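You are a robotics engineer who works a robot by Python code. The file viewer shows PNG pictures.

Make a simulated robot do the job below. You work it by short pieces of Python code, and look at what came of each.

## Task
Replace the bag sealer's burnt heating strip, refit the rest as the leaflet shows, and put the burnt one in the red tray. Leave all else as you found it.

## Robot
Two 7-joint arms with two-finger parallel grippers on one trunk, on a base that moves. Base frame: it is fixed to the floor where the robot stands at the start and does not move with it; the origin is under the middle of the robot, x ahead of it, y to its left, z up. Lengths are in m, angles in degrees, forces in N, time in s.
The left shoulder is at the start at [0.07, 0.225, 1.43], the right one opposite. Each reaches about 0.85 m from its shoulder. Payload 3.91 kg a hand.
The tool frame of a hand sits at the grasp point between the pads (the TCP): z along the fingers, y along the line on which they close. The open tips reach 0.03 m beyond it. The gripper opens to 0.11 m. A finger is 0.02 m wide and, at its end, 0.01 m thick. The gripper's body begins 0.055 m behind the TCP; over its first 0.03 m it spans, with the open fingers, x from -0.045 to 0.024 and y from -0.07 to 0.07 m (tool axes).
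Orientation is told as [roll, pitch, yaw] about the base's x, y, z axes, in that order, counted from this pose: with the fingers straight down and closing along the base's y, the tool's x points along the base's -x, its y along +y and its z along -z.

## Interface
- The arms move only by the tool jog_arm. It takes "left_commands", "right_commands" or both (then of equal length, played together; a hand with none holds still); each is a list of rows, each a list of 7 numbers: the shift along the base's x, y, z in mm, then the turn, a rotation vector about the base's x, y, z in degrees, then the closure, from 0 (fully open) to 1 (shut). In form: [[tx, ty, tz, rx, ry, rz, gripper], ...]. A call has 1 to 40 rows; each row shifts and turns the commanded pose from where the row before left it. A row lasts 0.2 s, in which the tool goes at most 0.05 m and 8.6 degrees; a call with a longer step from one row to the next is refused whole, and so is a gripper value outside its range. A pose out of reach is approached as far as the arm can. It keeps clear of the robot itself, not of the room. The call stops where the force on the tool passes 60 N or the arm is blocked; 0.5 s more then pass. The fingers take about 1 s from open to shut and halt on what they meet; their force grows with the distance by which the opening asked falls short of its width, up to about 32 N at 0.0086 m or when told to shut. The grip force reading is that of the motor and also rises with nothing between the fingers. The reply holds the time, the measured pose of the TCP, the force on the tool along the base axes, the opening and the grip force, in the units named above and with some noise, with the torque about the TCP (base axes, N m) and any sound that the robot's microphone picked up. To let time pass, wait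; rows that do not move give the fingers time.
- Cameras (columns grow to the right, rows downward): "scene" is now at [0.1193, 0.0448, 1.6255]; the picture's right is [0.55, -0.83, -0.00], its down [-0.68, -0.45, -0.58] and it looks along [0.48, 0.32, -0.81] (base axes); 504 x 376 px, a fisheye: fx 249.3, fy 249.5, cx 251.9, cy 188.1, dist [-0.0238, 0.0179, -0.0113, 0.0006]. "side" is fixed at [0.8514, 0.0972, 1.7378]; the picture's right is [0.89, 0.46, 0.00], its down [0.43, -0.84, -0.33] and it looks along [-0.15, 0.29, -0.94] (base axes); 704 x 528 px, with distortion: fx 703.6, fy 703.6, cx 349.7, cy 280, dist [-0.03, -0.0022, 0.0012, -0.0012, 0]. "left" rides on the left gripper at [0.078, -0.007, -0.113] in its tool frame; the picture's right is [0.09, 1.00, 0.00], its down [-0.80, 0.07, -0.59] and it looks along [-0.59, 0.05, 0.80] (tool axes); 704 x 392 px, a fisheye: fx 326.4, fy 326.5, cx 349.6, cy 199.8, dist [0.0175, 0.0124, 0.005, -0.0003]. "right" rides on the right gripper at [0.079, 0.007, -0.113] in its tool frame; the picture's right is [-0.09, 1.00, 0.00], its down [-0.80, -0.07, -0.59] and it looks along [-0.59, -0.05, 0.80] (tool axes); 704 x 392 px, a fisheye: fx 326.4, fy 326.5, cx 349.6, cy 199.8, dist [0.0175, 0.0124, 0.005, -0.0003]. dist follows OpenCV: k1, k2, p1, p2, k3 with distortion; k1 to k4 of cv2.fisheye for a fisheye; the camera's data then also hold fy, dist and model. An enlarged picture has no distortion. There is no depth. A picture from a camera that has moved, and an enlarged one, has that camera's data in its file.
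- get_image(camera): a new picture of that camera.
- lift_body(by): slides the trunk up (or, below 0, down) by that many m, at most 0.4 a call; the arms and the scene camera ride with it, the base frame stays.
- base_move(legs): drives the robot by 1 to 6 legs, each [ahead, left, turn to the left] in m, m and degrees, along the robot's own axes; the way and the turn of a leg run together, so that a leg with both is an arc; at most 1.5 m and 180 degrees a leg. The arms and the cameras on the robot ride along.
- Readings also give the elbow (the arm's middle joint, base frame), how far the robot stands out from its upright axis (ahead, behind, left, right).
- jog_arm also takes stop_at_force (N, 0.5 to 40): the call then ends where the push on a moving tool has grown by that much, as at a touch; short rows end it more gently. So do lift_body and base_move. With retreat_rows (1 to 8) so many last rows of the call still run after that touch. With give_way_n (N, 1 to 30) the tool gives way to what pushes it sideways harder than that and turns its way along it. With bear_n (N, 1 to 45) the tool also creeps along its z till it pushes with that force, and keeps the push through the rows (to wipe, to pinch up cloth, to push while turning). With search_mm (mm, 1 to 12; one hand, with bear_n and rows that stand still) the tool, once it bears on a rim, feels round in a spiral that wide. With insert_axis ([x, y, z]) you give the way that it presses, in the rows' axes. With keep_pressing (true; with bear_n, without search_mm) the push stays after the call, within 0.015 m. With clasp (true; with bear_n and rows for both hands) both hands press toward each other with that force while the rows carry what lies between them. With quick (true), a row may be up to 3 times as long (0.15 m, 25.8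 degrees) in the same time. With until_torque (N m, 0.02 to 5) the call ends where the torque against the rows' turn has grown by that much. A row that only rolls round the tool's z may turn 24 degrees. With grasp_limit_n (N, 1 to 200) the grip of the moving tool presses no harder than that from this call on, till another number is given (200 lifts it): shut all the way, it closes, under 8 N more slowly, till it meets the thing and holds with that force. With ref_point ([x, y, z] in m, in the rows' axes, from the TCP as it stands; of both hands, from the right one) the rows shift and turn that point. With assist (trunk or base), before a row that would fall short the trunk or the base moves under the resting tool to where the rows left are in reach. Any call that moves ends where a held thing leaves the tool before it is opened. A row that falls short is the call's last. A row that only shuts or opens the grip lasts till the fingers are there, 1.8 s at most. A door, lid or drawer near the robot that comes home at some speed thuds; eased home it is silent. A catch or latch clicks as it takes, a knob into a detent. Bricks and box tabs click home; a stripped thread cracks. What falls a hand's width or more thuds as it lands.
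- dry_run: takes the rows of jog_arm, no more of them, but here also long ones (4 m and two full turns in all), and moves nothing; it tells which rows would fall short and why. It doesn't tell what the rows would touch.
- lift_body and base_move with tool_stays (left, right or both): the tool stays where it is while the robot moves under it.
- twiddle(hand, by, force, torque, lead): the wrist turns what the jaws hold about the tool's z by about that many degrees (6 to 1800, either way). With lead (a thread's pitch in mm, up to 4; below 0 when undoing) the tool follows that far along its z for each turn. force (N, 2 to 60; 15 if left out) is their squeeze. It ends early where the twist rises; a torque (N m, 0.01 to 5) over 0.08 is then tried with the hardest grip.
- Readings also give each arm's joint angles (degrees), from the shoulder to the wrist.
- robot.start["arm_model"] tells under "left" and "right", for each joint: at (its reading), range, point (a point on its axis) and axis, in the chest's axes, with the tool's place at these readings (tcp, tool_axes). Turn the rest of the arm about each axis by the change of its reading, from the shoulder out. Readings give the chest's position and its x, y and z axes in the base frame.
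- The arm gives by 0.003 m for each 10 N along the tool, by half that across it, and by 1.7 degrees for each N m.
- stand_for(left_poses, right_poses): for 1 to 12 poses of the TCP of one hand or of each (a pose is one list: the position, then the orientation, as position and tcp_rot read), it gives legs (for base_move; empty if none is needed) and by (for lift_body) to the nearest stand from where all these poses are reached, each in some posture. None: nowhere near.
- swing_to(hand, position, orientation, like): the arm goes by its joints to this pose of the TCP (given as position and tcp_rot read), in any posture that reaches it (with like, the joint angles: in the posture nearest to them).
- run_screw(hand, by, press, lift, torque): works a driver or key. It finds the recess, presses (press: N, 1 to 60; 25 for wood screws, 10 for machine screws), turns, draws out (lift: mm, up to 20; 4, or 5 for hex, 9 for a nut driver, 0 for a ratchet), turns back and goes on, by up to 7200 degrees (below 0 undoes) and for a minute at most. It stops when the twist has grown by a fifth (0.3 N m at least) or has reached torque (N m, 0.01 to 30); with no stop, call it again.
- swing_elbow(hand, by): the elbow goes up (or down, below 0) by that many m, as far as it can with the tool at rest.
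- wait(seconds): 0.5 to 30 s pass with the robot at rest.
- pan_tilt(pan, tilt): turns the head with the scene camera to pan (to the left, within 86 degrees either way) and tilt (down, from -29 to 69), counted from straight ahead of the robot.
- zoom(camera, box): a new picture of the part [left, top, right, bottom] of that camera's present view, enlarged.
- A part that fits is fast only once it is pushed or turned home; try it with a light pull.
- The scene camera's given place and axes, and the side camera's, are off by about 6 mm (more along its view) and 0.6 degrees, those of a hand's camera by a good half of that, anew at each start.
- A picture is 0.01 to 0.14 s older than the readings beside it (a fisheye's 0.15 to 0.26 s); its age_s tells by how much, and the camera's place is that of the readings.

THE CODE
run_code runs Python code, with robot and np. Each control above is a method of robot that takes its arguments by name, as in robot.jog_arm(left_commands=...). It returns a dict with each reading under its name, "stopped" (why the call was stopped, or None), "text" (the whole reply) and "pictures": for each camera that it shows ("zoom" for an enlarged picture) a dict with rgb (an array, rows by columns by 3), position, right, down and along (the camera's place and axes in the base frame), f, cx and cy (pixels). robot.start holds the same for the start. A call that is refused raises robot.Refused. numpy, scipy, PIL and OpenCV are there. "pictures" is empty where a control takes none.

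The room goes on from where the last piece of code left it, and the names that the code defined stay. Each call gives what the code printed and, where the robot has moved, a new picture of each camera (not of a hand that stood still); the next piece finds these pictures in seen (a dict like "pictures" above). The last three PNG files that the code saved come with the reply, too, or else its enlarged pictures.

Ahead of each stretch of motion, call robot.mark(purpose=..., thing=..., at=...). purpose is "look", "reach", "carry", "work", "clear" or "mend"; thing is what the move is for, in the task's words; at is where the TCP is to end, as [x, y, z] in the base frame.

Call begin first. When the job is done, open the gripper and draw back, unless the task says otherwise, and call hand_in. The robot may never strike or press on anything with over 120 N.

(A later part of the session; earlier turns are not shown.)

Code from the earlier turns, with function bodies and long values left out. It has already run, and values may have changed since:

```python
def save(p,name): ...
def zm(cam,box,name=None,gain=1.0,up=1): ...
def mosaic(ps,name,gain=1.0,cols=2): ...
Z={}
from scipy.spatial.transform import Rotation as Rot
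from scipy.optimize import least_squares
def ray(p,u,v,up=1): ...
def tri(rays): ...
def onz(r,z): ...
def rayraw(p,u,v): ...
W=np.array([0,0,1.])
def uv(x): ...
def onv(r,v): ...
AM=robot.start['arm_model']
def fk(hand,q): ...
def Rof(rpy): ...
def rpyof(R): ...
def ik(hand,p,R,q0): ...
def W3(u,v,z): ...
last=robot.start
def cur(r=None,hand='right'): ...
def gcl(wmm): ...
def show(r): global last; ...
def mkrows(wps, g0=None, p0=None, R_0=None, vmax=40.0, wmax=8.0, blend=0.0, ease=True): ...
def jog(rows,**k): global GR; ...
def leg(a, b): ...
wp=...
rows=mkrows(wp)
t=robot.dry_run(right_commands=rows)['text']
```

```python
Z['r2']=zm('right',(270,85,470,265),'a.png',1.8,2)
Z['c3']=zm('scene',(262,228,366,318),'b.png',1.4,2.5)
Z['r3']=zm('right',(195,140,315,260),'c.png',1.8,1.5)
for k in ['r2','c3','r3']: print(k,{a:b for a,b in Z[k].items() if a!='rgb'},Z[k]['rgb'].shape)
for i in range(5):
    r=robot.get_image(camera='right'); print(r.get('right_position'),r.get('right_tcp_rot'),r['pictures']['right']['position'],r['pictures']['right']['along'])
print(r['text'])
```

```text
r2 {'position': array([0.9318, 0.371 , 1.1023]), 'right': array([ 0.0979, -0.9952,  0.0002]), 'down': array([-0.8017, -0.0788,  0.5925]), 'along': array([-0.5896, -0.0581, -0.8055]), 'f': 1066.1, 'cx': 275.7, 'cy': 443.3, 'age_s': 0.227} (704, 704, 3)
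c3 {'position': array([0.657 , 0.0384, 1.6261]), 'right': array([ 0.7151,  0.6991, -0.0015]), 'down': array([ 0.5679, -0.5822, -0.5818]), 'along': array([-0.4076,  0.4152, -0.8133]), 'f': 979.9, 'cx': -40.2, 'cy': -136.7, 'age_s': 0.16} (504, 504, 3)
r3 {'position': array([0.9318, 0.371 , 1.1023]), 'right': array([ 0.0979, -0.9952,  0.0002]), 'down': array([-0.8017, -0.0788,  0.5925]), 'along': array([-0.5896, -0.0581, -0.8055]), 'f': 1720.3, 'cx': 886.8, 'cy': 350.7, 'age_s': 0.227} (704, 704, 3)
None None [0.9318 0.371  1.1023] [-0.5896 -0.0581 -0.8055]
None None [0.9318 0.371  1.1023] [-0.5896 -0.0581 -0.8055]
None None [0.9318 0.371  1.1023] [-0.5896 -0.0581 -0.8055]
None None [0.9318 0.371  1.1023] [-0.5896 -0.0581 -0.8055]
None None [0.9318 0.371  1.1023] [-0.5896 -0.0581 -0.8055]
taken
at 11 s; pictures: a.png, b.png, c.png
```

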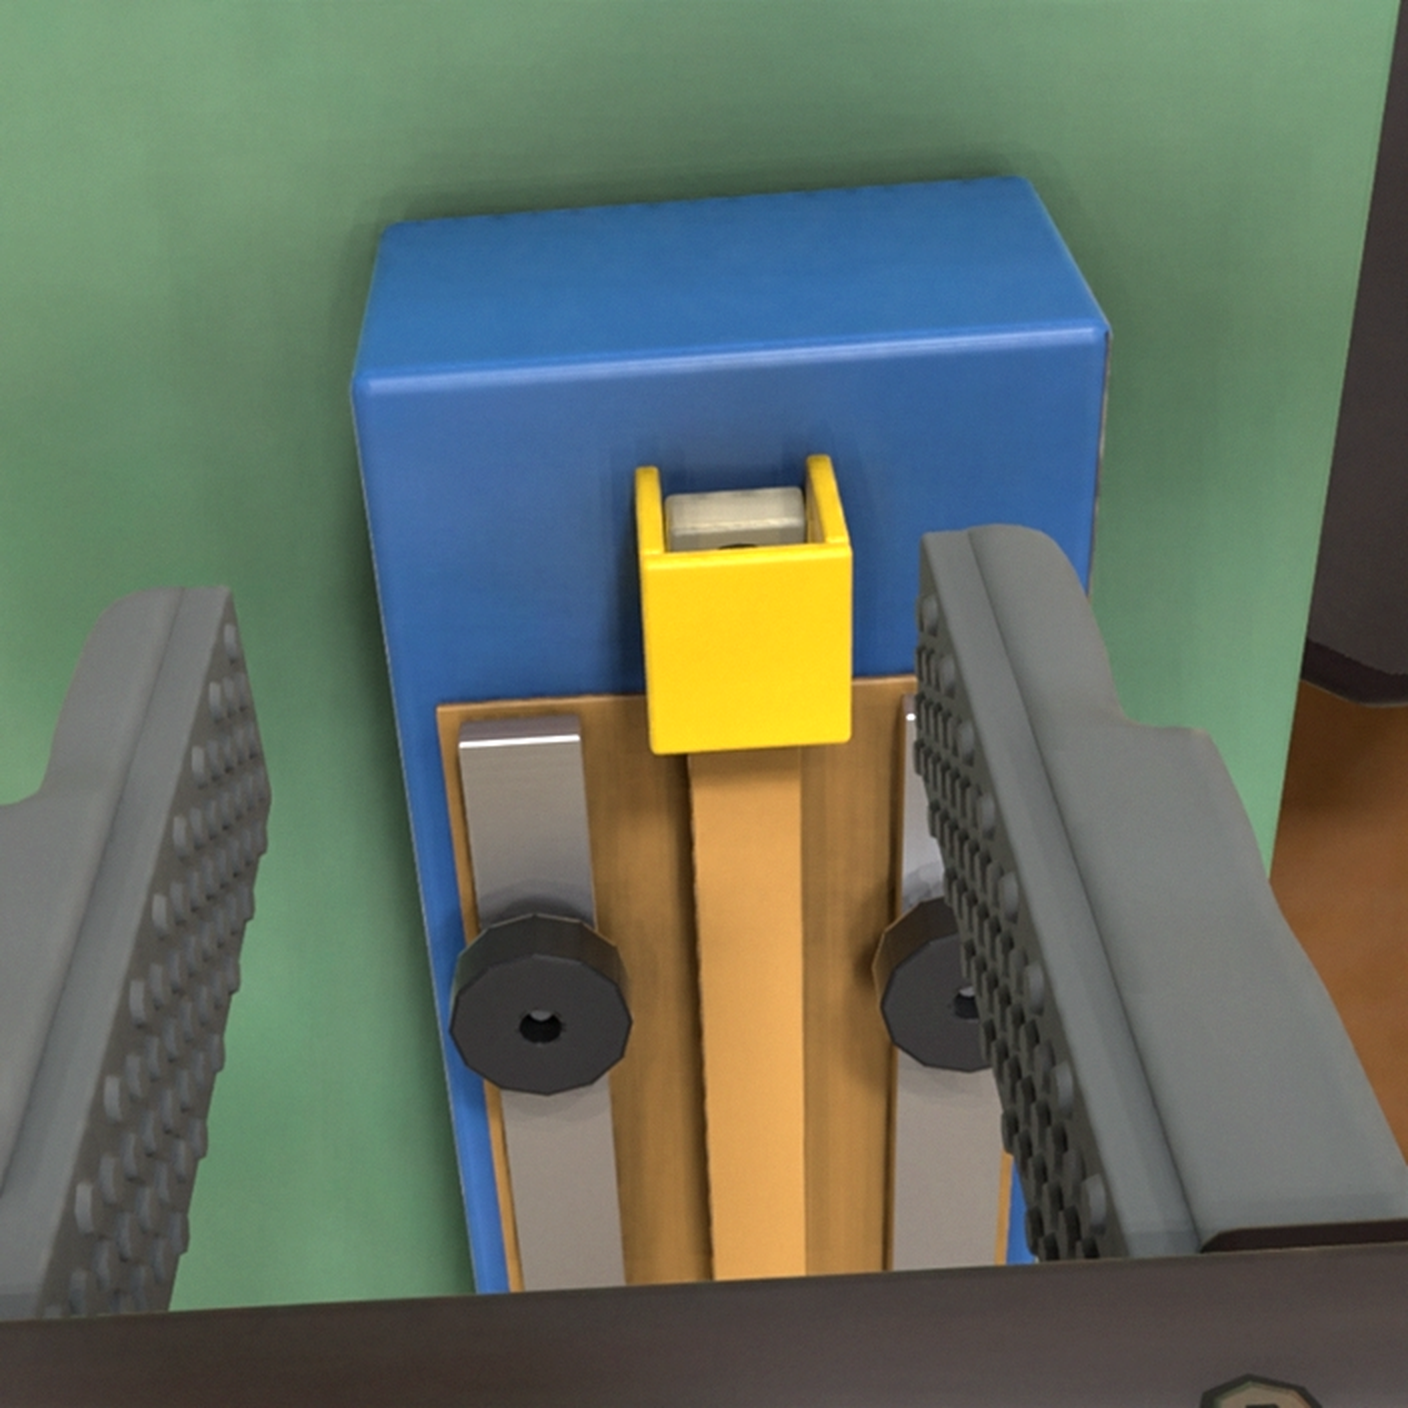

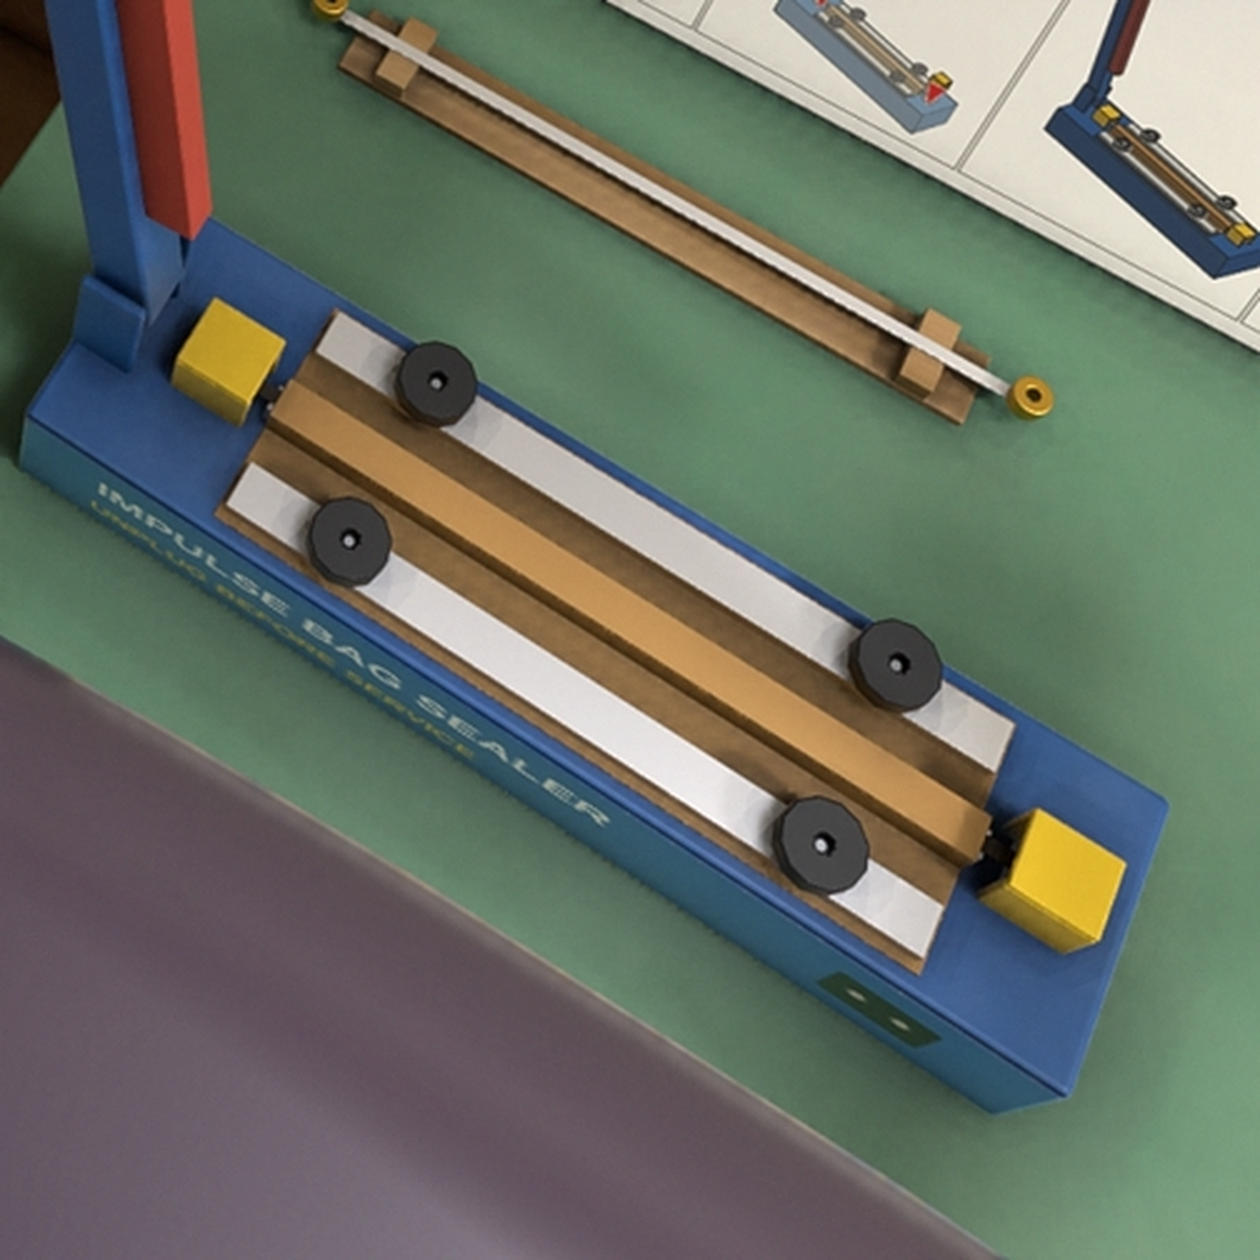

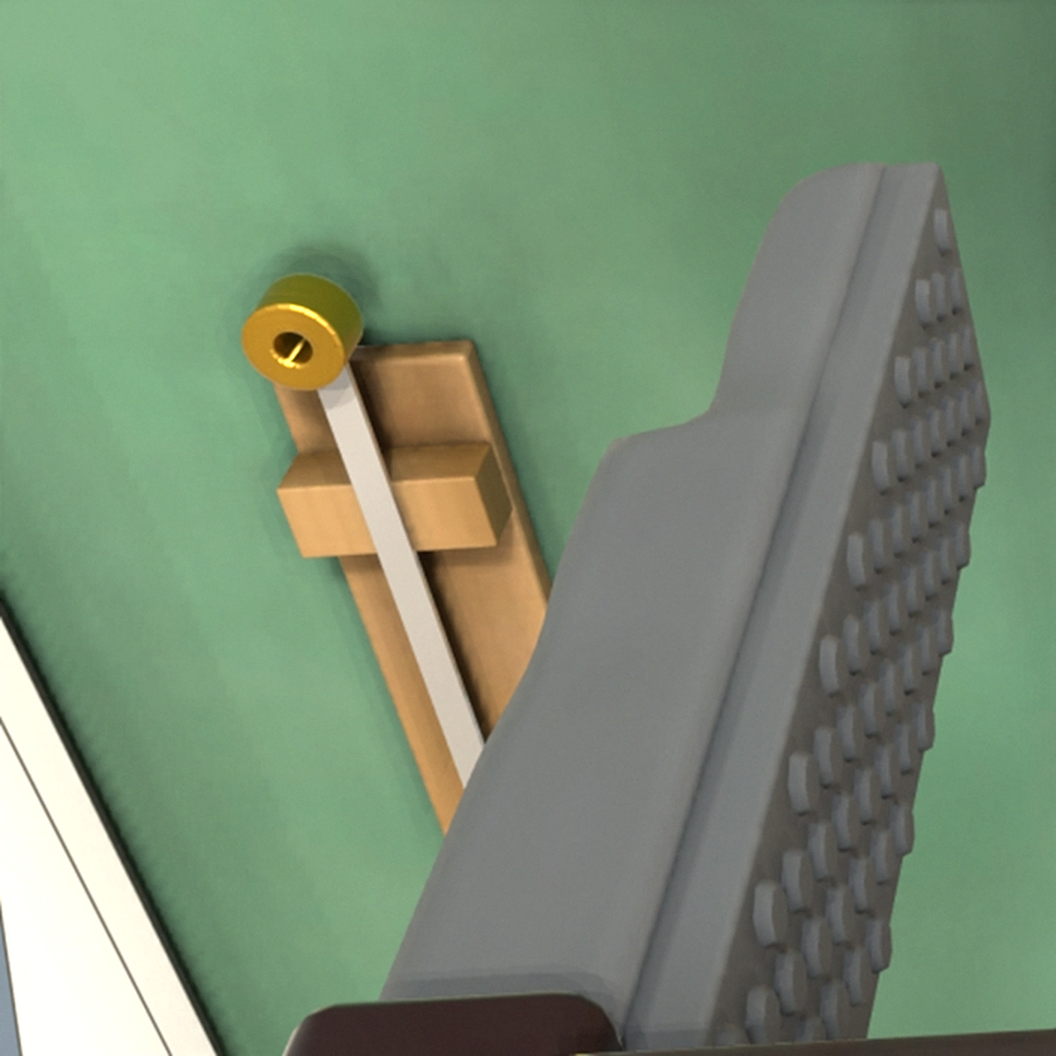

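```python
CAMOF=lambda k:{'s':'side','c':'scene','r':'right','l':'left'}[k[0]]
OBS=[]
def add(k,up,**pts):
    for n,(a,b) in pts.items(): OBS.append((k,n,(a+.5)/up-.5,(b+.5)/up-.5))
add('s1',2,nutFL=(973,299),nutNL=(796,784),covNL=(457,832),covFL=(700,184),barNL_N=(475,798),barNL_F=(524,665),barFL_N=(654,319),barFL_F=(705,193),ridL_N=(542,524),ridL_F=(582,412),capL_NR=(455,514),capL_FR=(526,315),capL_FL=(305,253),capL_NL=(229,447),btFL=(176,-2))
add('s2',2,nutFR=(558,201),nutNR=(405,701),covNR=(722,945),covFR=(919,265),barNR_N=(713,903),barNR_F=(753,763),barFR_N=(860,402),barFR_F=(898,267),ridR_N=(811,630),ridR_F=(845,511),capR_FR=(1157,521),capR_NR=(1093,730),capR_FL=(923,455),capR_NL=(862,665),btFR=(1329,339))
add('s3',1,eyeL=(105,151)); add('s4',1,eyeR=(557,291))
add('s5',2,btNL=(29,334),btNR=(1296,707),bbNR=(1277,752),bbNL=(72,395))
add('c1',2,nutNL=(545,562),nutFR=(537,206),nutNR=(688,254),btNL=(478,856),btFL=(218,768),btFR=(569,91),btNR=(792,156),bbNL=(468,943),capR_FR=(648,86),capR_NR=(705,99),capL_NR=(447,641),covNL=(530,697))
add('r1',2,nutFL=(545,938),nutNL=(291,986),eyeL=(1102,329),eyeR=(738,1153),btNL=(222,593),btFL=(666,490),bbNL=(111,510),capL_NR=(414,833),covNL=(221,826),barNL_N=(246,839),barNL_F=(314,830),barFL_F=(578,777))
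add('l1',2,eyeL=(653,298))
add('r2',2,nutFR=(541,1025),covFR=(437,707),barFR_F=(460,741),barFR_N=(580,736),capR_FR=(645,557),capR_NR=(852,546),capR_FL=(651,755),capR_NL=(851,742),btFR=(351,385),btNR=(1111,326),bbFR=(384,225),bbNR=(1028,176))
add('r3',1.5,eyeR=(294,348))
add('c3',2.5,nutFL=(436,379),nutNL=(349,538),nutFR=(897,661),nutNR=(822,842),eyeR=(1033,395),covNL=(215,513),covNR=(919,975),btNL=(26,415),btNR=(1069,1097),btFR=(1169,802),bbNR=(993,1115),capR_FR=(1127,865),capR_NR=(1098,941),capR_FL=(1041,808),capL_FL=(217,297),capL_FR=(287,339),barNR_N=(923,957),barNR_F=(944,906))
M0=dict(u0=10,v0=0,psi=0,zt=822,zb=872,zcov=873,zbar=877,znut=892,zrid=885,zcap=900,du=73,dv=28,Lc=111,Wc=38,Lb=109,wb=8,wr=7,uc=130,lc=12,wc=11.5,ub0=-175,ub1=155,Wb=44,eLu=-160,eLv=158,eRu=100,eRv=155,ze=835)
def model(m):
    P={}
    for a,sa in (('F',1),('N',-1)):
        for b,sb in (('L',-1),('R',1)):
            P['nut'+a+b]=(sb*m['du'],sa*m['dv'],m['znut']); P['cov'+a+b]=(sb*m['Lc'],sa*m['Wc'],m['zcov'])
            P['bt'+a+b]=(m['ub0'] if sb<0 else m['ub1'],sa*m['Wb'],m['zb']); P['bb'+a+b]=(m['ub0'] if sb<0 else m['ub1'],sa*m['Wb'],m['zt'])
            P['rid'+b+'_'+a]=(sb*m['Lc'],sa*m['wr'],m['zrid'])
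            for c,sc in (('F',1),('N',-1)): P['bar'+a+b+'_'+c]=(sb*m['Lb'],sa*m['dv']+sc*m['wb'],m['zbar'])
            for c,sc in (('L',-1),('R',1)): P['cap'+c+'_'+a+b]=(sc*m['uc']+sb*m['lc'],sa*m['wc'],m['zcap'])
    c,s=np.cos(np.radians(m['psi'])),np.sin(np.radians(m['psi']))
    P={k:W3(m['u0']+c*a-s*b,m['v0']+s*a+c*b,z) for k,(a,b,z) in P.items()}
    P['eyeL']=W3(m['eLu'],m['eLv'],m['ze']); P['eyeR']=W3(m['eRu'],m['eRv'],m['ze'])
    return P
CAL={c:np.zeros(6) for c in ['side','scene','right','left']}
def campose(p,c):
    R=np.array([p['right'],p['down'],p['along']]).T; u_,_,v_=np.linalg.svd(R); R=u_@v_
    return np.array(p['position'])+R@c[:3]/1000, R@Rot.from_rotvec(np.radians(c[3:])).as_matrix()
def proj(p,c,X):
    o,R=campose(p,c); x=(np.array(X)-o)@R
    return np.stack([p['cx']+p['f']*x[...,0]/x[...,2],p['cy']+p['f']*x[...,1]/x[...,2]],-1),x[...,2]
FOBS=[] # finger corners: (key,side,width,u,v)
TP={'r2':cur(),'r3':cur()}
FOBS+=[('r2',-1,50,231.5/2-.5,587.5/2-.5),('r2',1,50,921.5/2-.5,534.5/2-.5)]
def BA(verbose=True):
    global M,CAL,FG
    ks=list(M0); cams=list(CAL); pk=sorted({np.array(Z[o[0]]['position']).tobytes() for o in OBS if o[0][0]!='s'})
    def un(x):
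        m=dict(zip(ks,x)); i=len(ks); cal={c:x[i+6*j:i+6*j+6] for j,c in enumerate(cams)}; i+=24
        return m,cal,x[i:i+3],{k:x[i+3+6*j:i+9+6*j] for j,k in enumerate(pk)}
    def f(x,det=False):
        m,cal,fg,pp=un(x); P=model(m); res=[]; cp={}
        for k,n,a,b in OBS:
            p=Z[k]
            if k not in cp: cp[k]=campose(p,cal[CAMOF(k)]+pp.get(np.array(p['position']).tobytes(),0))
            o,R=cp[k]; y=(P[n]-o)@R
            e=(np.array([p['cx'],p['cy']])+p['f']*y[:2]/y[2]-[a,b])*y[2]/p['f']*1000
            sg=0.8 if n[:2] in('bt','bb') else 0.4 if n[:3]=='cap' else 0.25
            if k[0]=='c': sg*=1.6
            res+=list(e/sg)
            if det and np.linalg.norm(e)>2*sg: print(k,n,e.round(2))
        for k,s,w,a,b in FOBS:
            t,R=TP[k]; q,d=proj(Z[k],cal['right'],t+R@np.array([fg[0],s*(w/2+fg[1]),fg[2]])/1000)
            res+=list((q-[a,b])*d/Z[k]['f']*1000/0.25)
        res+=list((fg-[8,0.5,30])/[2,0.7,1])
        for c in cams: res+=list(cal[c]/(np.array([4,4,6,.4,.4,.4]) if c in('side','scene') else np.array([2.2,2.2,3.3,.25,.25,.25])))
        for k in pk: res+=list(pp[k]/[.25,.25,.25,.06,.06,.06])
        res+=[(m[k]-M0[k])/20 for k in ks]
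        return np.array(res)
    x0=np.r_[[M0[k] for k in ks],np.zeros(24),8,.5,30,np.zeros(6*len(pk))]
    s=least_squares(f,x0,loss='soft_l1',f_scale=2)
    M,CAL,FG,_=un(s.x); sd=np.sqrt(np.diag(np.linalg.inv(s.jac.T@s.jac)))
    if verbose:
        f(s.x,True); print('cost',s.cost,len(s.fun))
        print(' '.join(f'{k}={M[k]:.2f}±{sd[i]:.2f}' for i,k in enumerate(ks))); print(CAL,FG)
BA()
```

```text
r1 capL_NR [-0.81 -0.06]
r1 barNL_N [-0.08  1.02]
c3 capR_FL [-1.38 -0.5 ]
cost 48.74702180669732 273
u0=9.73±0.46 v0=-1.78±0.35 psi=-0.60±0.10 zt=806.16±2.20 zb=860.09±2.02 zcov=862.15±1.96 zbar=868.13±1.95 znut=882.24±1.95 zrid=874.31±1.99 zcap=886.73±1.95 du=74.46±0.20 dv=28.85±0.08 Lc=112.99±0.27 Wc=39.53±0.13 Lb=110.94±0.27 wb=7.85±0.07 wr=6.77±0.13 uc=132.04±0.32 lc=12.75±0.12 wc=11.66±0.11 ub0=-177.27±0.52 ub1=157.73±0.46 Wb=44.85±0.23 eLu=-160.56±0.54 eLv=158.92±0.87 eRu=103.40±0.82 eRv=155.88±0.65 ze=823.52±2.04
{'side': array([ 2.6415, -2.0295,  0.9039, -0.533 , -0.0631,  0.197 ]), 'scene': array([-0.6415,  2.6571, -9.8825, -0.5433,  0.1359,  0.2028]), 'right': array([ 0.1854, -2.4632, -0.0499,  0.1968, -0.2188, -0.3657]), 'left': array([-0.3014,  0.6708,  0.4541, -0.05  , -0.0218, -0.0026])} [ 5.7384  0.6652 29.6558]
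at 11 s; pictures: none, as the robot has not moved
```

```python
def S3(a,b,z):
    c,s=np.cos(np.radians(M['psi'])),np.sin(np.radians(M['psi']))
    return W3(M['u0']+c*a-s*b,M['v0']+s*a+c*b,z)
def sv(x):
    q=uv(x); c,s=np.cos(np.radians(M['psi'])),np.sin(np.radians(M['psi'])); a,b=q[0]-M['u0'],q[1]-M['v0']
    return np.array([c*a+s*b,-s*a+c*b,q[2]])
def RY(rel,tilt=0):
    # rel: yaw from facing the sealer; tilt: hand's back leans to +u
    R=Rof([0,0,100.75+M['psi']+rel]); ax=S3(0,1000,0)-S3(0,0,0)
    return Rot.from_rotvec(ax*np.radians(tilt)).as_matrix()@R
def tip2tcp(p,R): return np.array(p)-R[:,2]*0.030
def show(r):
    global last
    last=r
    p,R=cur(r); e=np.degrees(Rot.from_matrix(R@RY(90).T).as_rotvec()); 
    ux=S3(1000,0,0)-S3(0,0,0); vx=S3(0,1000,0)-S3(0,0,0); B=np.array([ux,vx,W])
    print('t',r['time'],'| tip',sv(p+R[:,2]*.03).round(2),'rpy',np.array(r['right_tcp_rot']),'F',(B@np.array(r['right_force'])).round(1),'M',(B@np.array(r['right_moment'])).round(2),'w',r['right_grip_width'],'gf',r['right_gripper_force'],'| stop',r['stopped'])
    for l in r['text'].split('\n'):
        if not any(l.startswith(k) for k in ['time','left_','right_','trunk','robot x','stands','chest','head','right joints']): print('   ',l)
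    return r
def T(a,b,z,R,w,*v): return (tip2tcp(S3(a,b,z),R),R,gcl(w),*v)
def mark(purpose,thing,wp): robot.mark(purpose=purpose,thing=thing,at=[round(float(x),4) for x in wp[0]])
def go(wps,purpose=None,thing=None,still=0,check=True,rk={},**k):
    rows=mkrows(wps,**rk); rows+=[[0,0,0,0,0,0,rows[-1][6]]]*still
    if check:
        t=robot.dry_run(right_commands=rows)['text']
        if 'every row' not in t: raise RuntimeError(t)
    if purpose: mark(purpose,thing,wps[-1])
    return jog(rows,**k)
def hz(k,box,name=None,gain=1.8,up=2):
    Z[k]=zm('right',box,name,gain,up); TP[k]=cur(); return Z[k]
go([T(M['uc'],0,905,RY(90),42)],'reach','yellow cap',rk=dict(vmax=25))
hz('r4',(260,75,460,275),'a.png');
```

```text
t 12.6 | tip [131.22  -0.32 905.  ] rpy [   0.1    0.2 -169.9] F [-0.4 -0.   0.3] M [-0.05  0.02 -0.02] w 0.0424 gf 0.1 | stop None
at 13 s; pictures: scene, right, side, a.png
```

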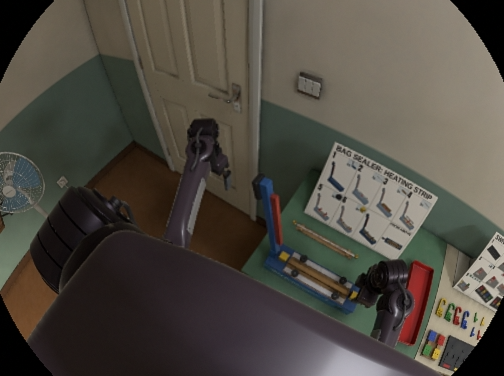

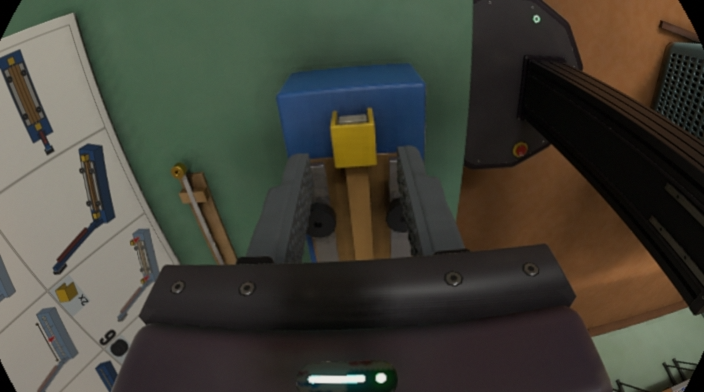

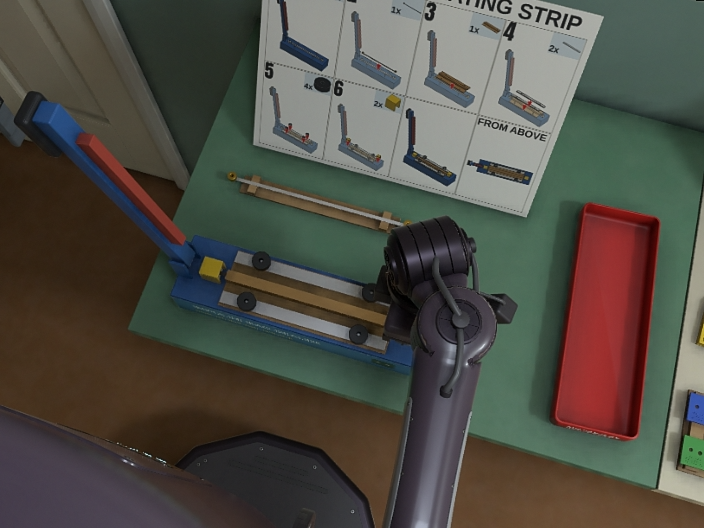

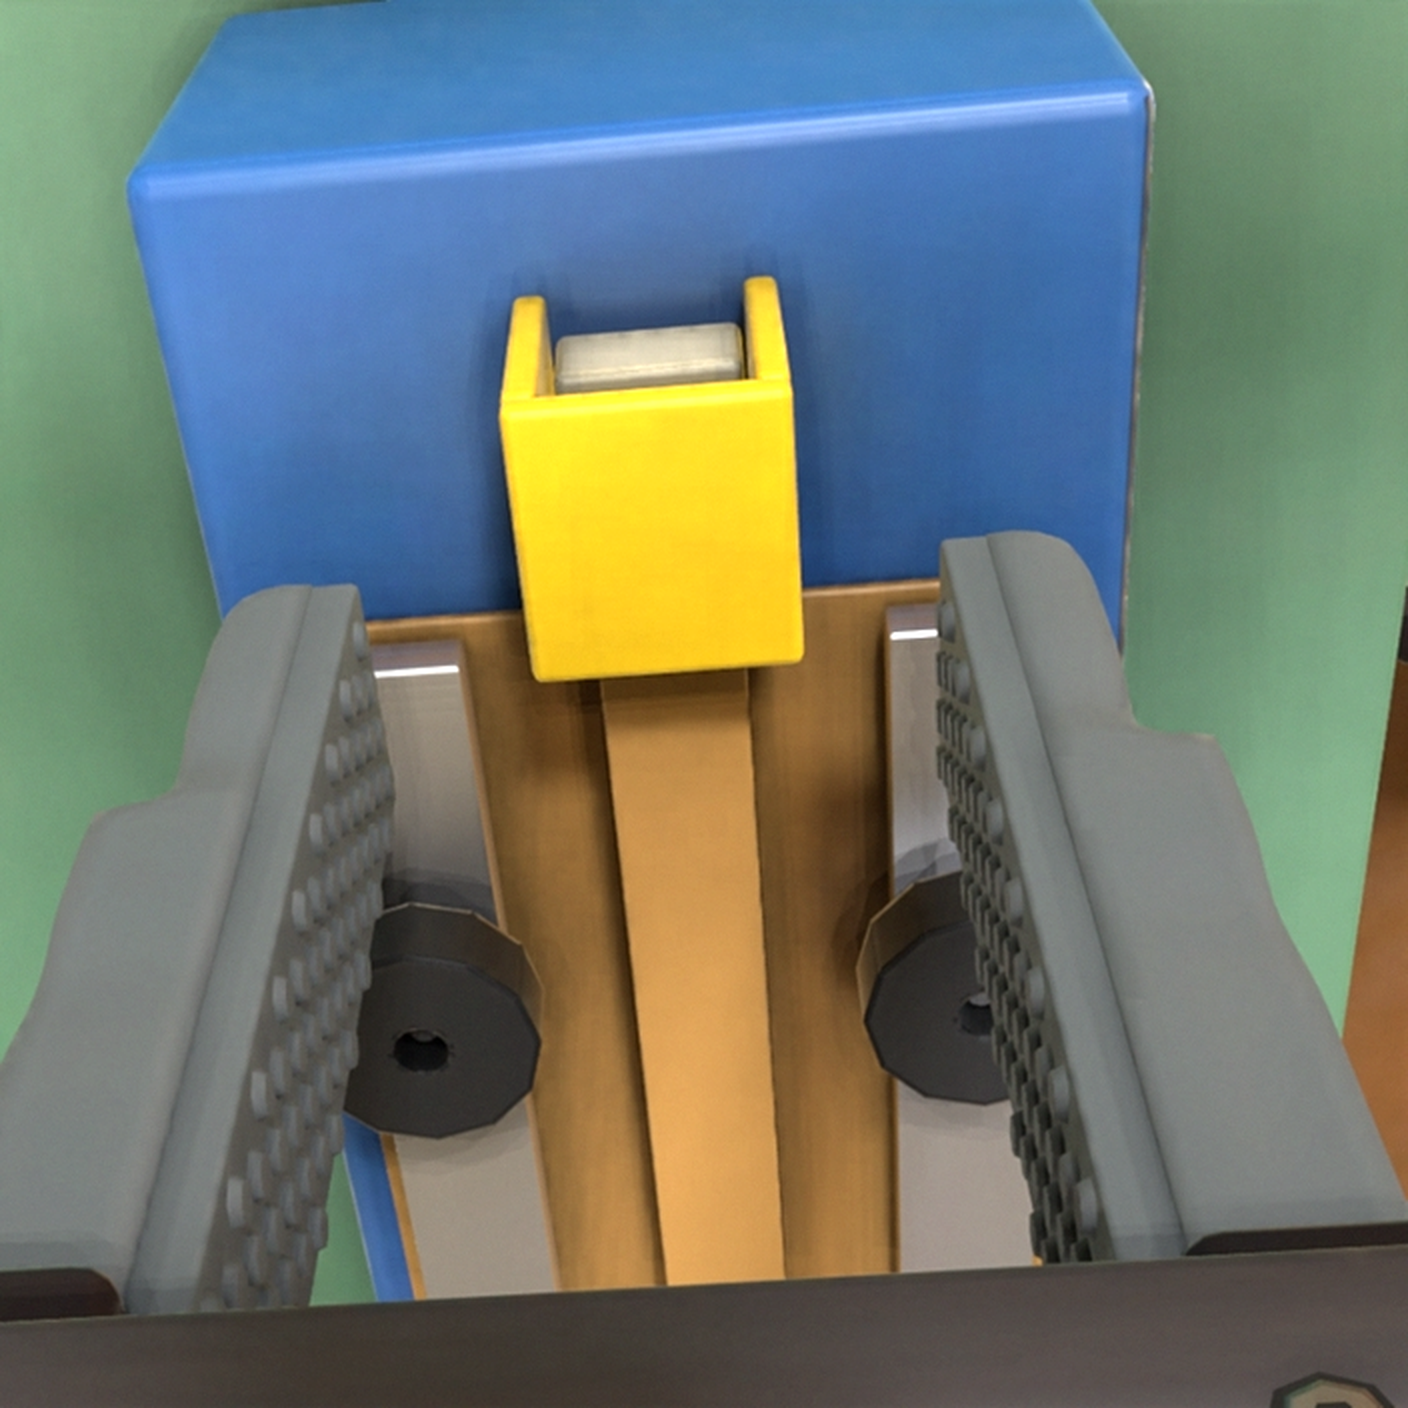

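```python
add('r4',2,nutFR=(421,1049),barFR_N=(459,668),barNR_F=(889,635),capR_FR=(500,408),capR_NR=(793,387),capR_FL=(533,683),capR_NL=(804,661),btFR=(125,181),btNR=(1155,88))
FOBS+=[('r4',-1,42.2,357.5/2-.5,585.5/2-.5),('r4',1,42.2,942.5/2-.5,540.5/2-.5)]
BA()
def campt(p):
    R=np.array([p['right'],p['down'],p['along']]).T; u_,_,v_=np.linalg.svd(R); return np.array(p['position']),u_@v_
for k,(t,R) in [('r1',cur(robot.start)),('r2',TP['r2']),('r4',TP['r4'])]:
    o,Rc=campt(Z[k]); print(R.T@(o-t)*1000,Rot.from_matrix(R.T@Rc).as_rotvec(degrees=True))
print(last['robot x, y, heading'],last['chest position'],last['right_joint angles'])
```

```text
r1 capL_NR [-0.9  -0.09]
r1 barNL_N [-0.07  1.03]
c3 capR_FL [-1.35 -0.52]
cost 103.18182680043847 301
u0=9.54±0.44 v0=-2.13±0.41 psi=-0.60±0.11 zt=806.02±2.16 zb=860.16±1.99 zcov=862.24±1.94 zbar=868.24±1.93 znut=882.31±1.92 zrid=874.40±1.97 zcap=886.80±1.93 du=74.54±0.20 dv=28.87±0.08 Lc=113.12±0.27 Wc=39.60±0.14 Lb=111.06±0.27 wb=7.89±0.07 wr=6.78±0.13 uc=132.20±0.32 lc=12.76±0.11 wc=11.71±0.10 ub0=-177.52±0.52 ub1=157.93±0.45 Wb=44.93±0.22 eLu=-161.11±0.59 eLv=158.90±0.86 eRu=103.28±0.82 eRv=155.80±0.74 ze=823.51±2.00
{'side': array([ 2.6303, -1.0849, -0.2966, -0.4856, -0.0765,  0.1889]), 'scene': array([ -1.1896,   2.8026, -10.9089,  -0.5363,   0.1556,   0.1908]), 'right': array([-0.8993, -2.1471, -1.2617,  0.2167, -0.2042, -0.3883]), 'left': array([-0.349 ,  0.3494,  0.2672, -0.0264, -0.0247, -0.005 ])} [ 7.1441  0.7394 29.6804]
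[  79.1971    7.603  -112.8754] [-27.656  -30.1222  91.5664]
[  77.7289    5.8491 -113.5096] [-27.5131 -30.3446  91.46  ]
[  79.3146    7.0423 -112.2117] [-27.6214 -30.0796  91.4678]
[0.7199, -0.0744, 100.8] [0.7209, -0.0672, 1.4297] [-11.1, -0.4, -3.4, 103.3, -28.3, -92.5, -57.8]
at 13 s; pictures: none, as the robot has not moved
```

```python
L=[]
for i in range(6):
    r=robot.wait(seconds=0.5); p=robot.get_image(camera='right')['pictures']['right']
    print(np.array(r['right_position']),r['right_tcp_rot'],p['position'],p['along'],p['right'],r['right_joint angles'],r['right_force'],r['chest position'],r['right_grip_width'])
print(Z['r4']['position'],Z['r4']['along'])
```

```text
[0.8125 0.337  0.9351] [0.1, 0.2, -169.8] [0.8914 0.3442 1.0476] [-0.589  -0.0544 -0.8063] [ 0.0893 -0.996   0.002 ] [-11.1, -0.4, -3.3, 103.3, -28.4, -92.5, -57.9] [-0.2, 0.1, -0.6] [0.7208, -0.0671, 1.4297] 0.0424
[0.8124 0.3371 0.9352] [0.1, 0.2, -169.8] [0.8913 0.3442 1.0476] [-0.5891 -0.0543 -0.8062] [ 0.0892 -0.996   0.0019] [-11.1, -0.4, -3.3, 103.3, -28.4, -92.5, -57.9] [-0.1, 0.0, 1.4] [0.7208, -0.0672, 1.4297] 0.0424
[0.8124 0.3371 0.9352] [0.1, 0.2, -169.8] [0.8914 0.3442 1.0476] [-0.5891 -0.0543 -0.8062] [ 0.0892 -0.996   0.0019] [-11.1, -0.4, -3.3, 103.3, -28.4, -92.5, -57.9] [-0.2, 0.7, 0.2] [0.7208, -0.0672, 1.4297] 0.0424
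[0.8125 0.3371 0.9352] [0.1, 0.2, -169.8] [0.8914 0.3442 1.0476] [-0.5891 -0.0543 -0.8063] [ 0.0892 -0.996   0.0019] [-11.1, -0.4, -3.3, 103.3, -28.4, -92.5, -57.9] [0.8, 0.3, -0.3] [0.7208, -0.0672, 1.4297] 0.0424
[0.8125 0.3371 0.9352] [0.1, 0.2, -169.8] [0.8914 0.3442 1.0476] [-0.589  -0.0543 -0.8063] [ 0.0892 -0.996   0.0019] [-11.1, -0.4, -3.3, 103.3, -28.4, -92.5, -57.9] [-0.1, 0.0, 0.3] [0.7208, -0.0672, 1.4297] 0.0424
[0.8125 0.3371 0.9352] [0.1, 0.2, -169.8] [0.8914 0.3442 1.0476] [-0.5891 -0.0543 -0.8063] [ 0.0892 -0.996   0.0019] [-11.1, -0.4, -3.3, 103.3, -28.4, -92.5, -57.9] [0.4, -0.2, 0.3] [0.7208, -0.0672, 1.4297] 0.0424
[0.8914 0.344  1.0475] [-0.5886 -0.0543 -0.8066]
at 16 s; pictures: scene, side
```

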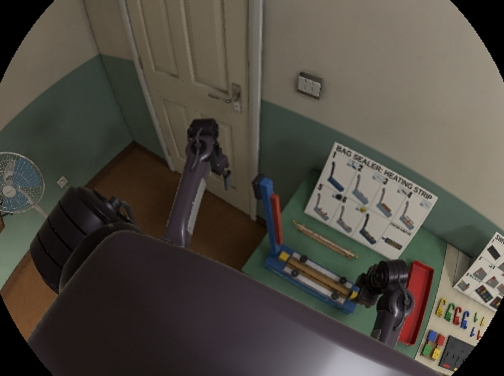

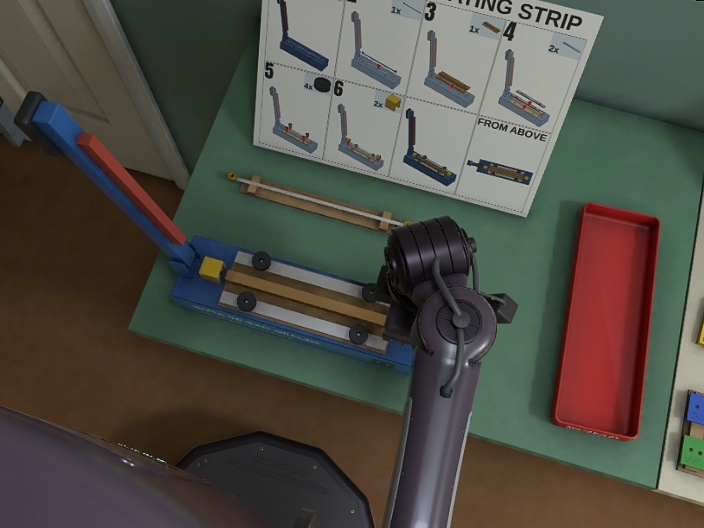

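```python
last=r
t,R=cur(r); o,Rc=campt(p); MT1=R.T@(o-t); MR1=R.T@Rc
t,R=cur(robot.start); o,Rc=campt(Z['r1']); MT0=R.T@(o-t); MR0=R.T@Rc
print(MT0*1000,MT1*1000,Rot.from_matrix(MR0.T@MR1).as_rotvec(degrees=True))
MT=MT1; MR=MR1
def tcpof(p):
    o,Rc=campt(p); R=Rc@MR.T; return o-R@MT,R
def now(): return tcpof(robot.get_image(camera='right')['pictures']['right'])
for k in ['r2','r3','r4']: TP[k]=tcpof(Z[k])
def hz(k,box,name=None,gain=1.8,up=2):
    Z[k]=zm('right',box,name,gain,up); TP[k]=tcpof(Z[k]); return Z[k]
def tipof(pR): return sv(pR[0]+pR[1][:,2]*.03)
def rerr(R,Rt):
    B=np.array([S3(1000,0,0)-S3(0,0,0),S3(0,1000,0)-S3(0,0,0),W]); return B@Rot.from_matrix(R@Rt.T).as_rotvec(degrees=True)
BA()
print(tipof(now()),rerr(now()[1],RY(90)))
def go(wps,purpose=None,thing=None,still=0,check=True,rk={},**k):
    p0,R_0=now()
    rows=mkrows(wps,p0=p0,R_0=R_0,**rk); rows+=[[0,0,0,0,0,0,rows[-1][6]]]*still
    if check:
        t=robot.dry_run(right_commands=rows)['text']
        if 'every row' not in t: raise RuntimeError(t)
    if purpose: mark(purpose,thing,wps[-1])
    r=jog(rows,**k); n=now()
    print('    err',(tipof(n)-tipof(wps[-1])).round(2),rerr(n[1],wps[-1][1]).round(2))
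    return r
go([T(M['uc'],0,870,RY(90),34)],'reach','yellow cap',rk=dict(vmax=15))
hz('r5',(260,75,460,275),'a.png');
```

```text
[  79.1971    7.603  -112.8754] [  79.3022    7.1799 -112.1115] [ 0.0046 -0.024  -0.0389]
r1 capL_NR [-0.89 -0.08]
r1 barNL_N [-0.04  1.05]
c3 capR_FL [-1.36 -0.54]
cost 60.943081501329445 301
u0=9.42±0.43 v0=-1.77±0.38 psi=-0.50±0.10 zt=806.56±2.09 zb=860.74±1.92 zcov=862.82±1.86 zbar=868.83±1.85 znut=882.93±1.85 zrid=875.00±1.89 zcap=887.41±1.86 du=74.62±0.19 dv=28.92±0.08 Lc=113.26±0.27 Wc=39.65±0.13 Lb=111.19±0.26 wb=7.90±0.07 wr=6.79±0.13 uc=132.35±0.31 lc=12.78±0.11 wc=11.73±0.10 ub0=-177.74±0.51 ub1=158.14±0.44 Wb=44.99±0.22 eLu=-161.73±0.53 eLv=159.20±0.85 eRu=103.05±0.79 eRv=156.53±0.67 ze=824.15±1.93
{'side': array([ 2.7943, -1.2003, -1.8458, -0.45  , -0.0871,  0.0887]), 'scene': array([ -1.4748,   2.543 , -12.119 ,  -0.5275,   0.1429,   0.0917]), 'right': array([-1.8483, -1.6607, -2.1404,  0.2186, -0.1425, -0.446 ]), 'left': array([-0.1521,  0.1198,  0.0969, -0.0091, -0.0107, -0.0023])} [ 7.8096  0.8674 29.9234]
[131.5655  -0.3731 905.2002] [-0.1001 -0.2    -0.0546]
t 16.8 | tip [132.23   0.66 869.9 ] rpy [  -0.2    0.  -169.9] F [ 0.8  0.6 -0.4] M [-0.01  0.02 -0.01] w 0.0343 gf 0.1 | stop None
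    err [0.46 0.7  1.49] [ 0.08 -0.   -0.08]
at 17 s; pictures: scene, right, side, a.png
```

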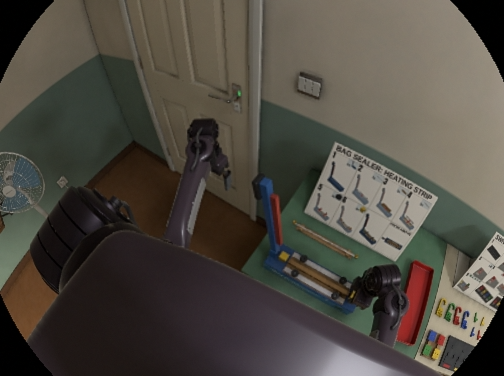

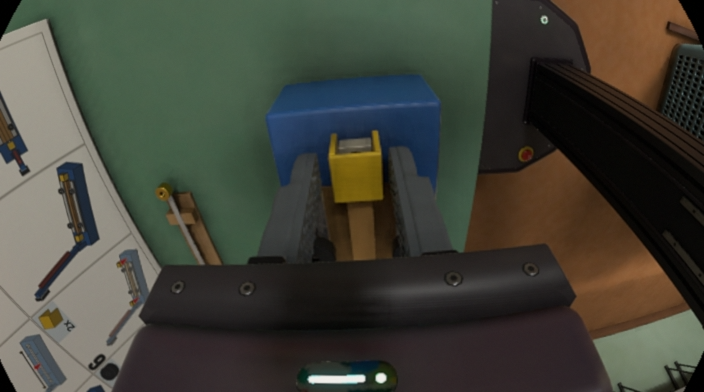

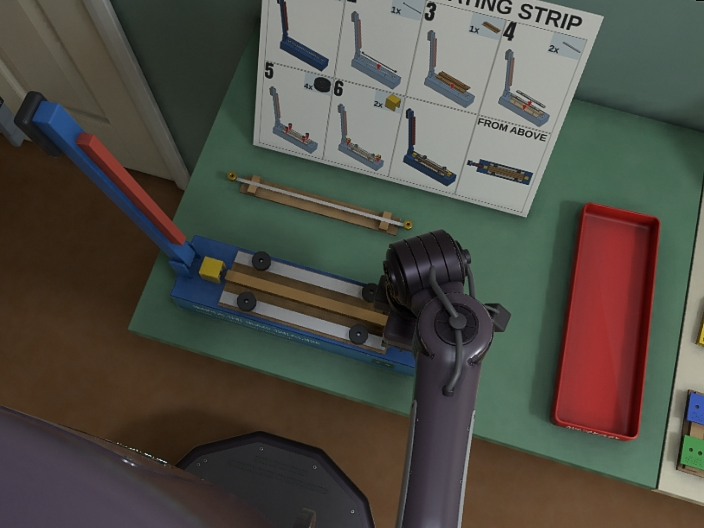

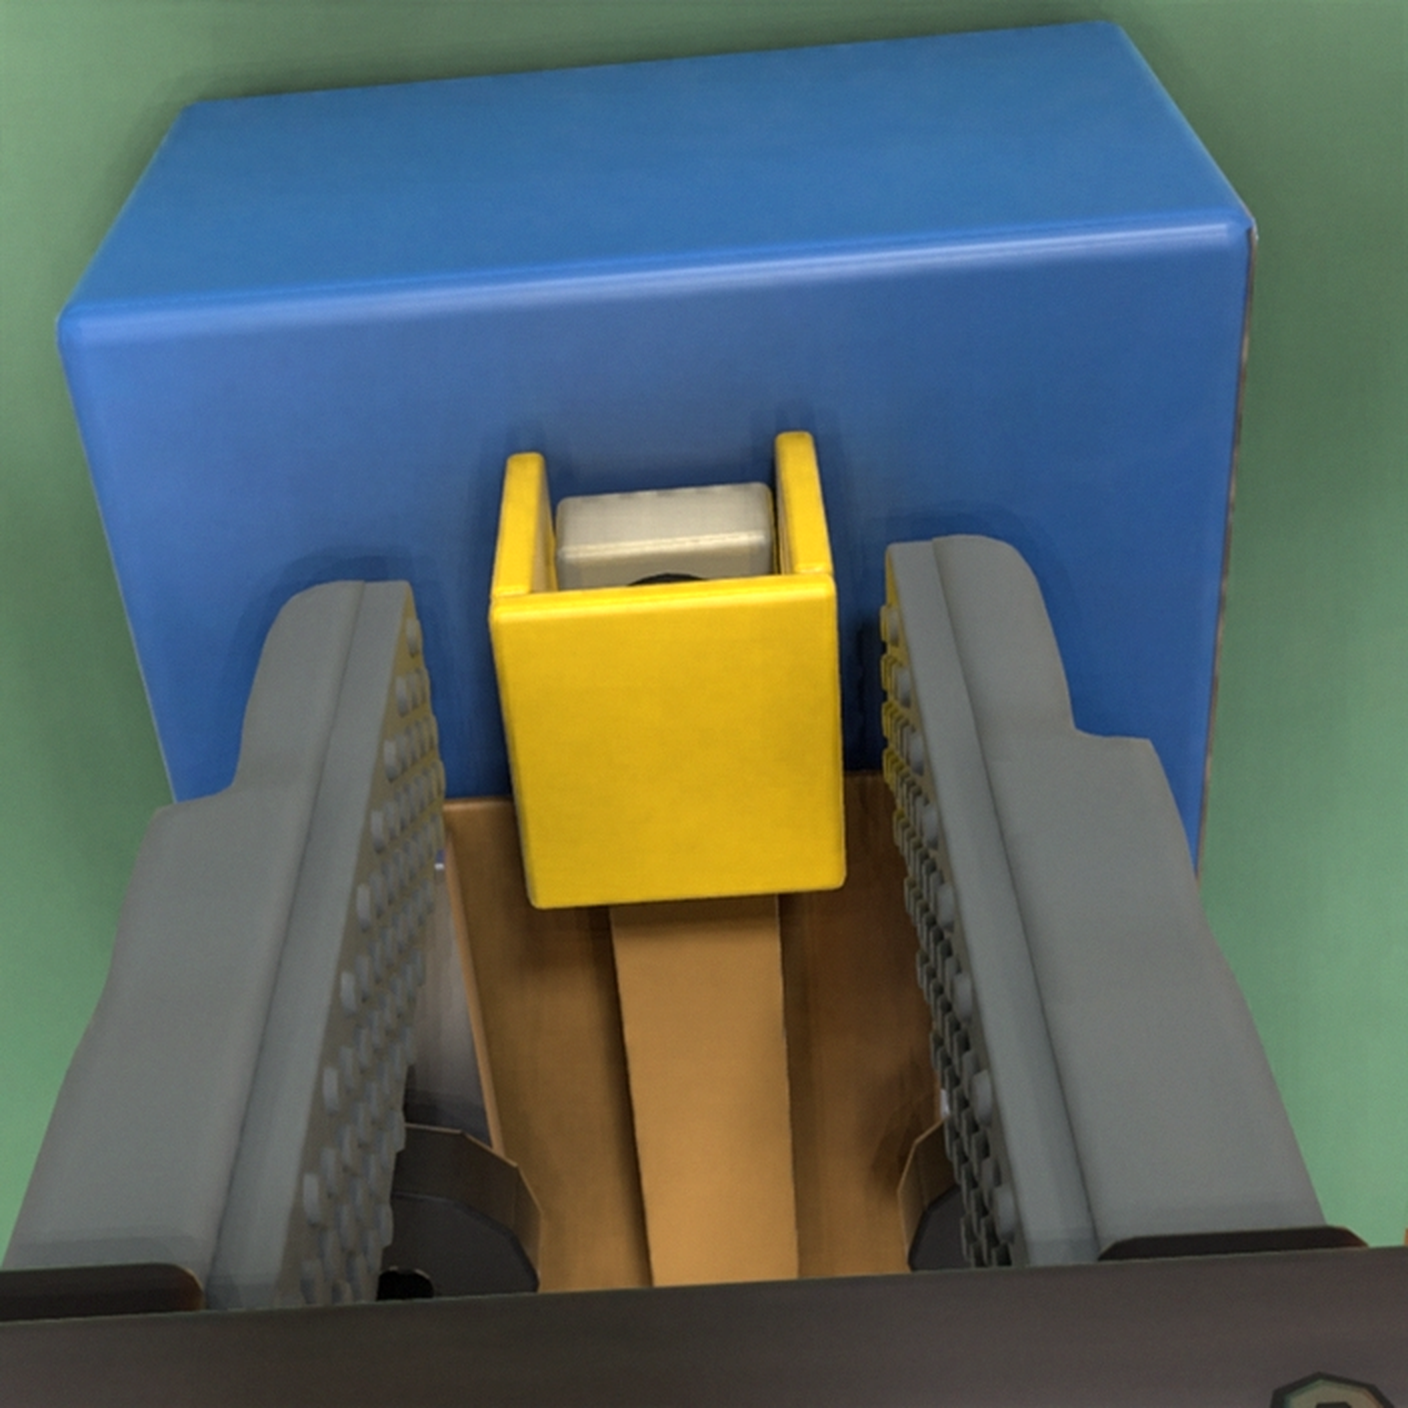

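```python
print(tipof(TP['r5']),tipof(now()),tipof(cur()))
r=robot.wait(seconds=0.5); show(r); print(tipof(now()),rerr(now()[1],RY(90)),rerr(cur()[1],RY(90)))
def fkb(r,hand='right'):
    t,R,_=fk(hand,np.array(r[hand+'_joint angles'])); Cx=np.array(r['chest axes']).T
    return np.array(r['chest position'])+Cx@t,Cx@R
print(tipof(fkb(r)))
add('r5',2,capR_FR=(489,604),capR_NR=(836,579),capR_FL=(529,910),capR_NL=(848,888),btFR=(53,319),btNR=(1258,220),bbFR=(185,102),bbNR=(1113,19))
FOBS+=[('r5',-1,34.3,409.5/2-.5,581.5/2-.5),('r5',1,34.3,889.5/2-.5,544.5/2-.5)]
BA()
```

```text
[132.8165   0.7014 871.493 ] [132.8165   0.7014 871.493 ] [132.2295   0.6613 869.9002]
t 17.3 | tip [132.33   0.64 869.9 ] rpy [  -0.2    0.  -169.9] F [-0.3  0.5  0.1] M [-0.01 -0.01  0.02] w 0.0343 gf 0.1 | stop None
[132.9277   0.69   871.4863] [ 0.0858 -0.0095 -0.068 ] [ 0.2    -0.0003 -0.1544]
[135.0033  -2.5711 871.2884]
s5 bbNL [1.64 0.09]
r1 capL_NR [-0.96 -0.11]
r1 barNL_N [-0.04  1.05]
c3 capR_FL [-1.4  -0.58]
cost 66.86655845739391 327
u0=9.62±0.42 v0=-1.99±0.29 psi=-0.55±0.09 zt=805.57±1.99 zb=860.44±1.85 zcov=862.45±1.80 zbar=868.47±1.79 znut=882.55±1.78 zrid=874.62±1.83 zcap=887.00±1.78 du=74.64±0.19 dv=28.93±0.08 Lc=113.29±0.26 Wc=39.67±0.13 Lb=111.22±0.26 wb=7.91±0.07 wr=6.79±0.13 uc=132.41±0.31 lc=12.82±0.10 wc=11.76±0.09 ub0=-177.78±0.50 ub1=158.23±0.42 Wb=44.92±0.21 eLu=-161.47±0.51 eLv=159.35±0.81 eRu=103.41±0.77 eRv=156.30±0.57 ze=823.62±1.86
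{'side': array([ 2.6961, -0.6048, -1.897 , -0.4387, -0.0696,  0.1423]), 'scene': array([ -1.3401,   2.6612, -12.2629,  -0.527 ,   0.1476,   0.1471]), 'right': array([-1.8029, -1.4833, -2.088 ,  0.2883, -0.1697, -0.4119]), 'left': array([-0.0574,  0.1489,  0.1005, -0.0111, -0.0042, -0.0004])} [ 7.8262  0.8825 29.9417]
at 17 s; pictures: scene, side
```

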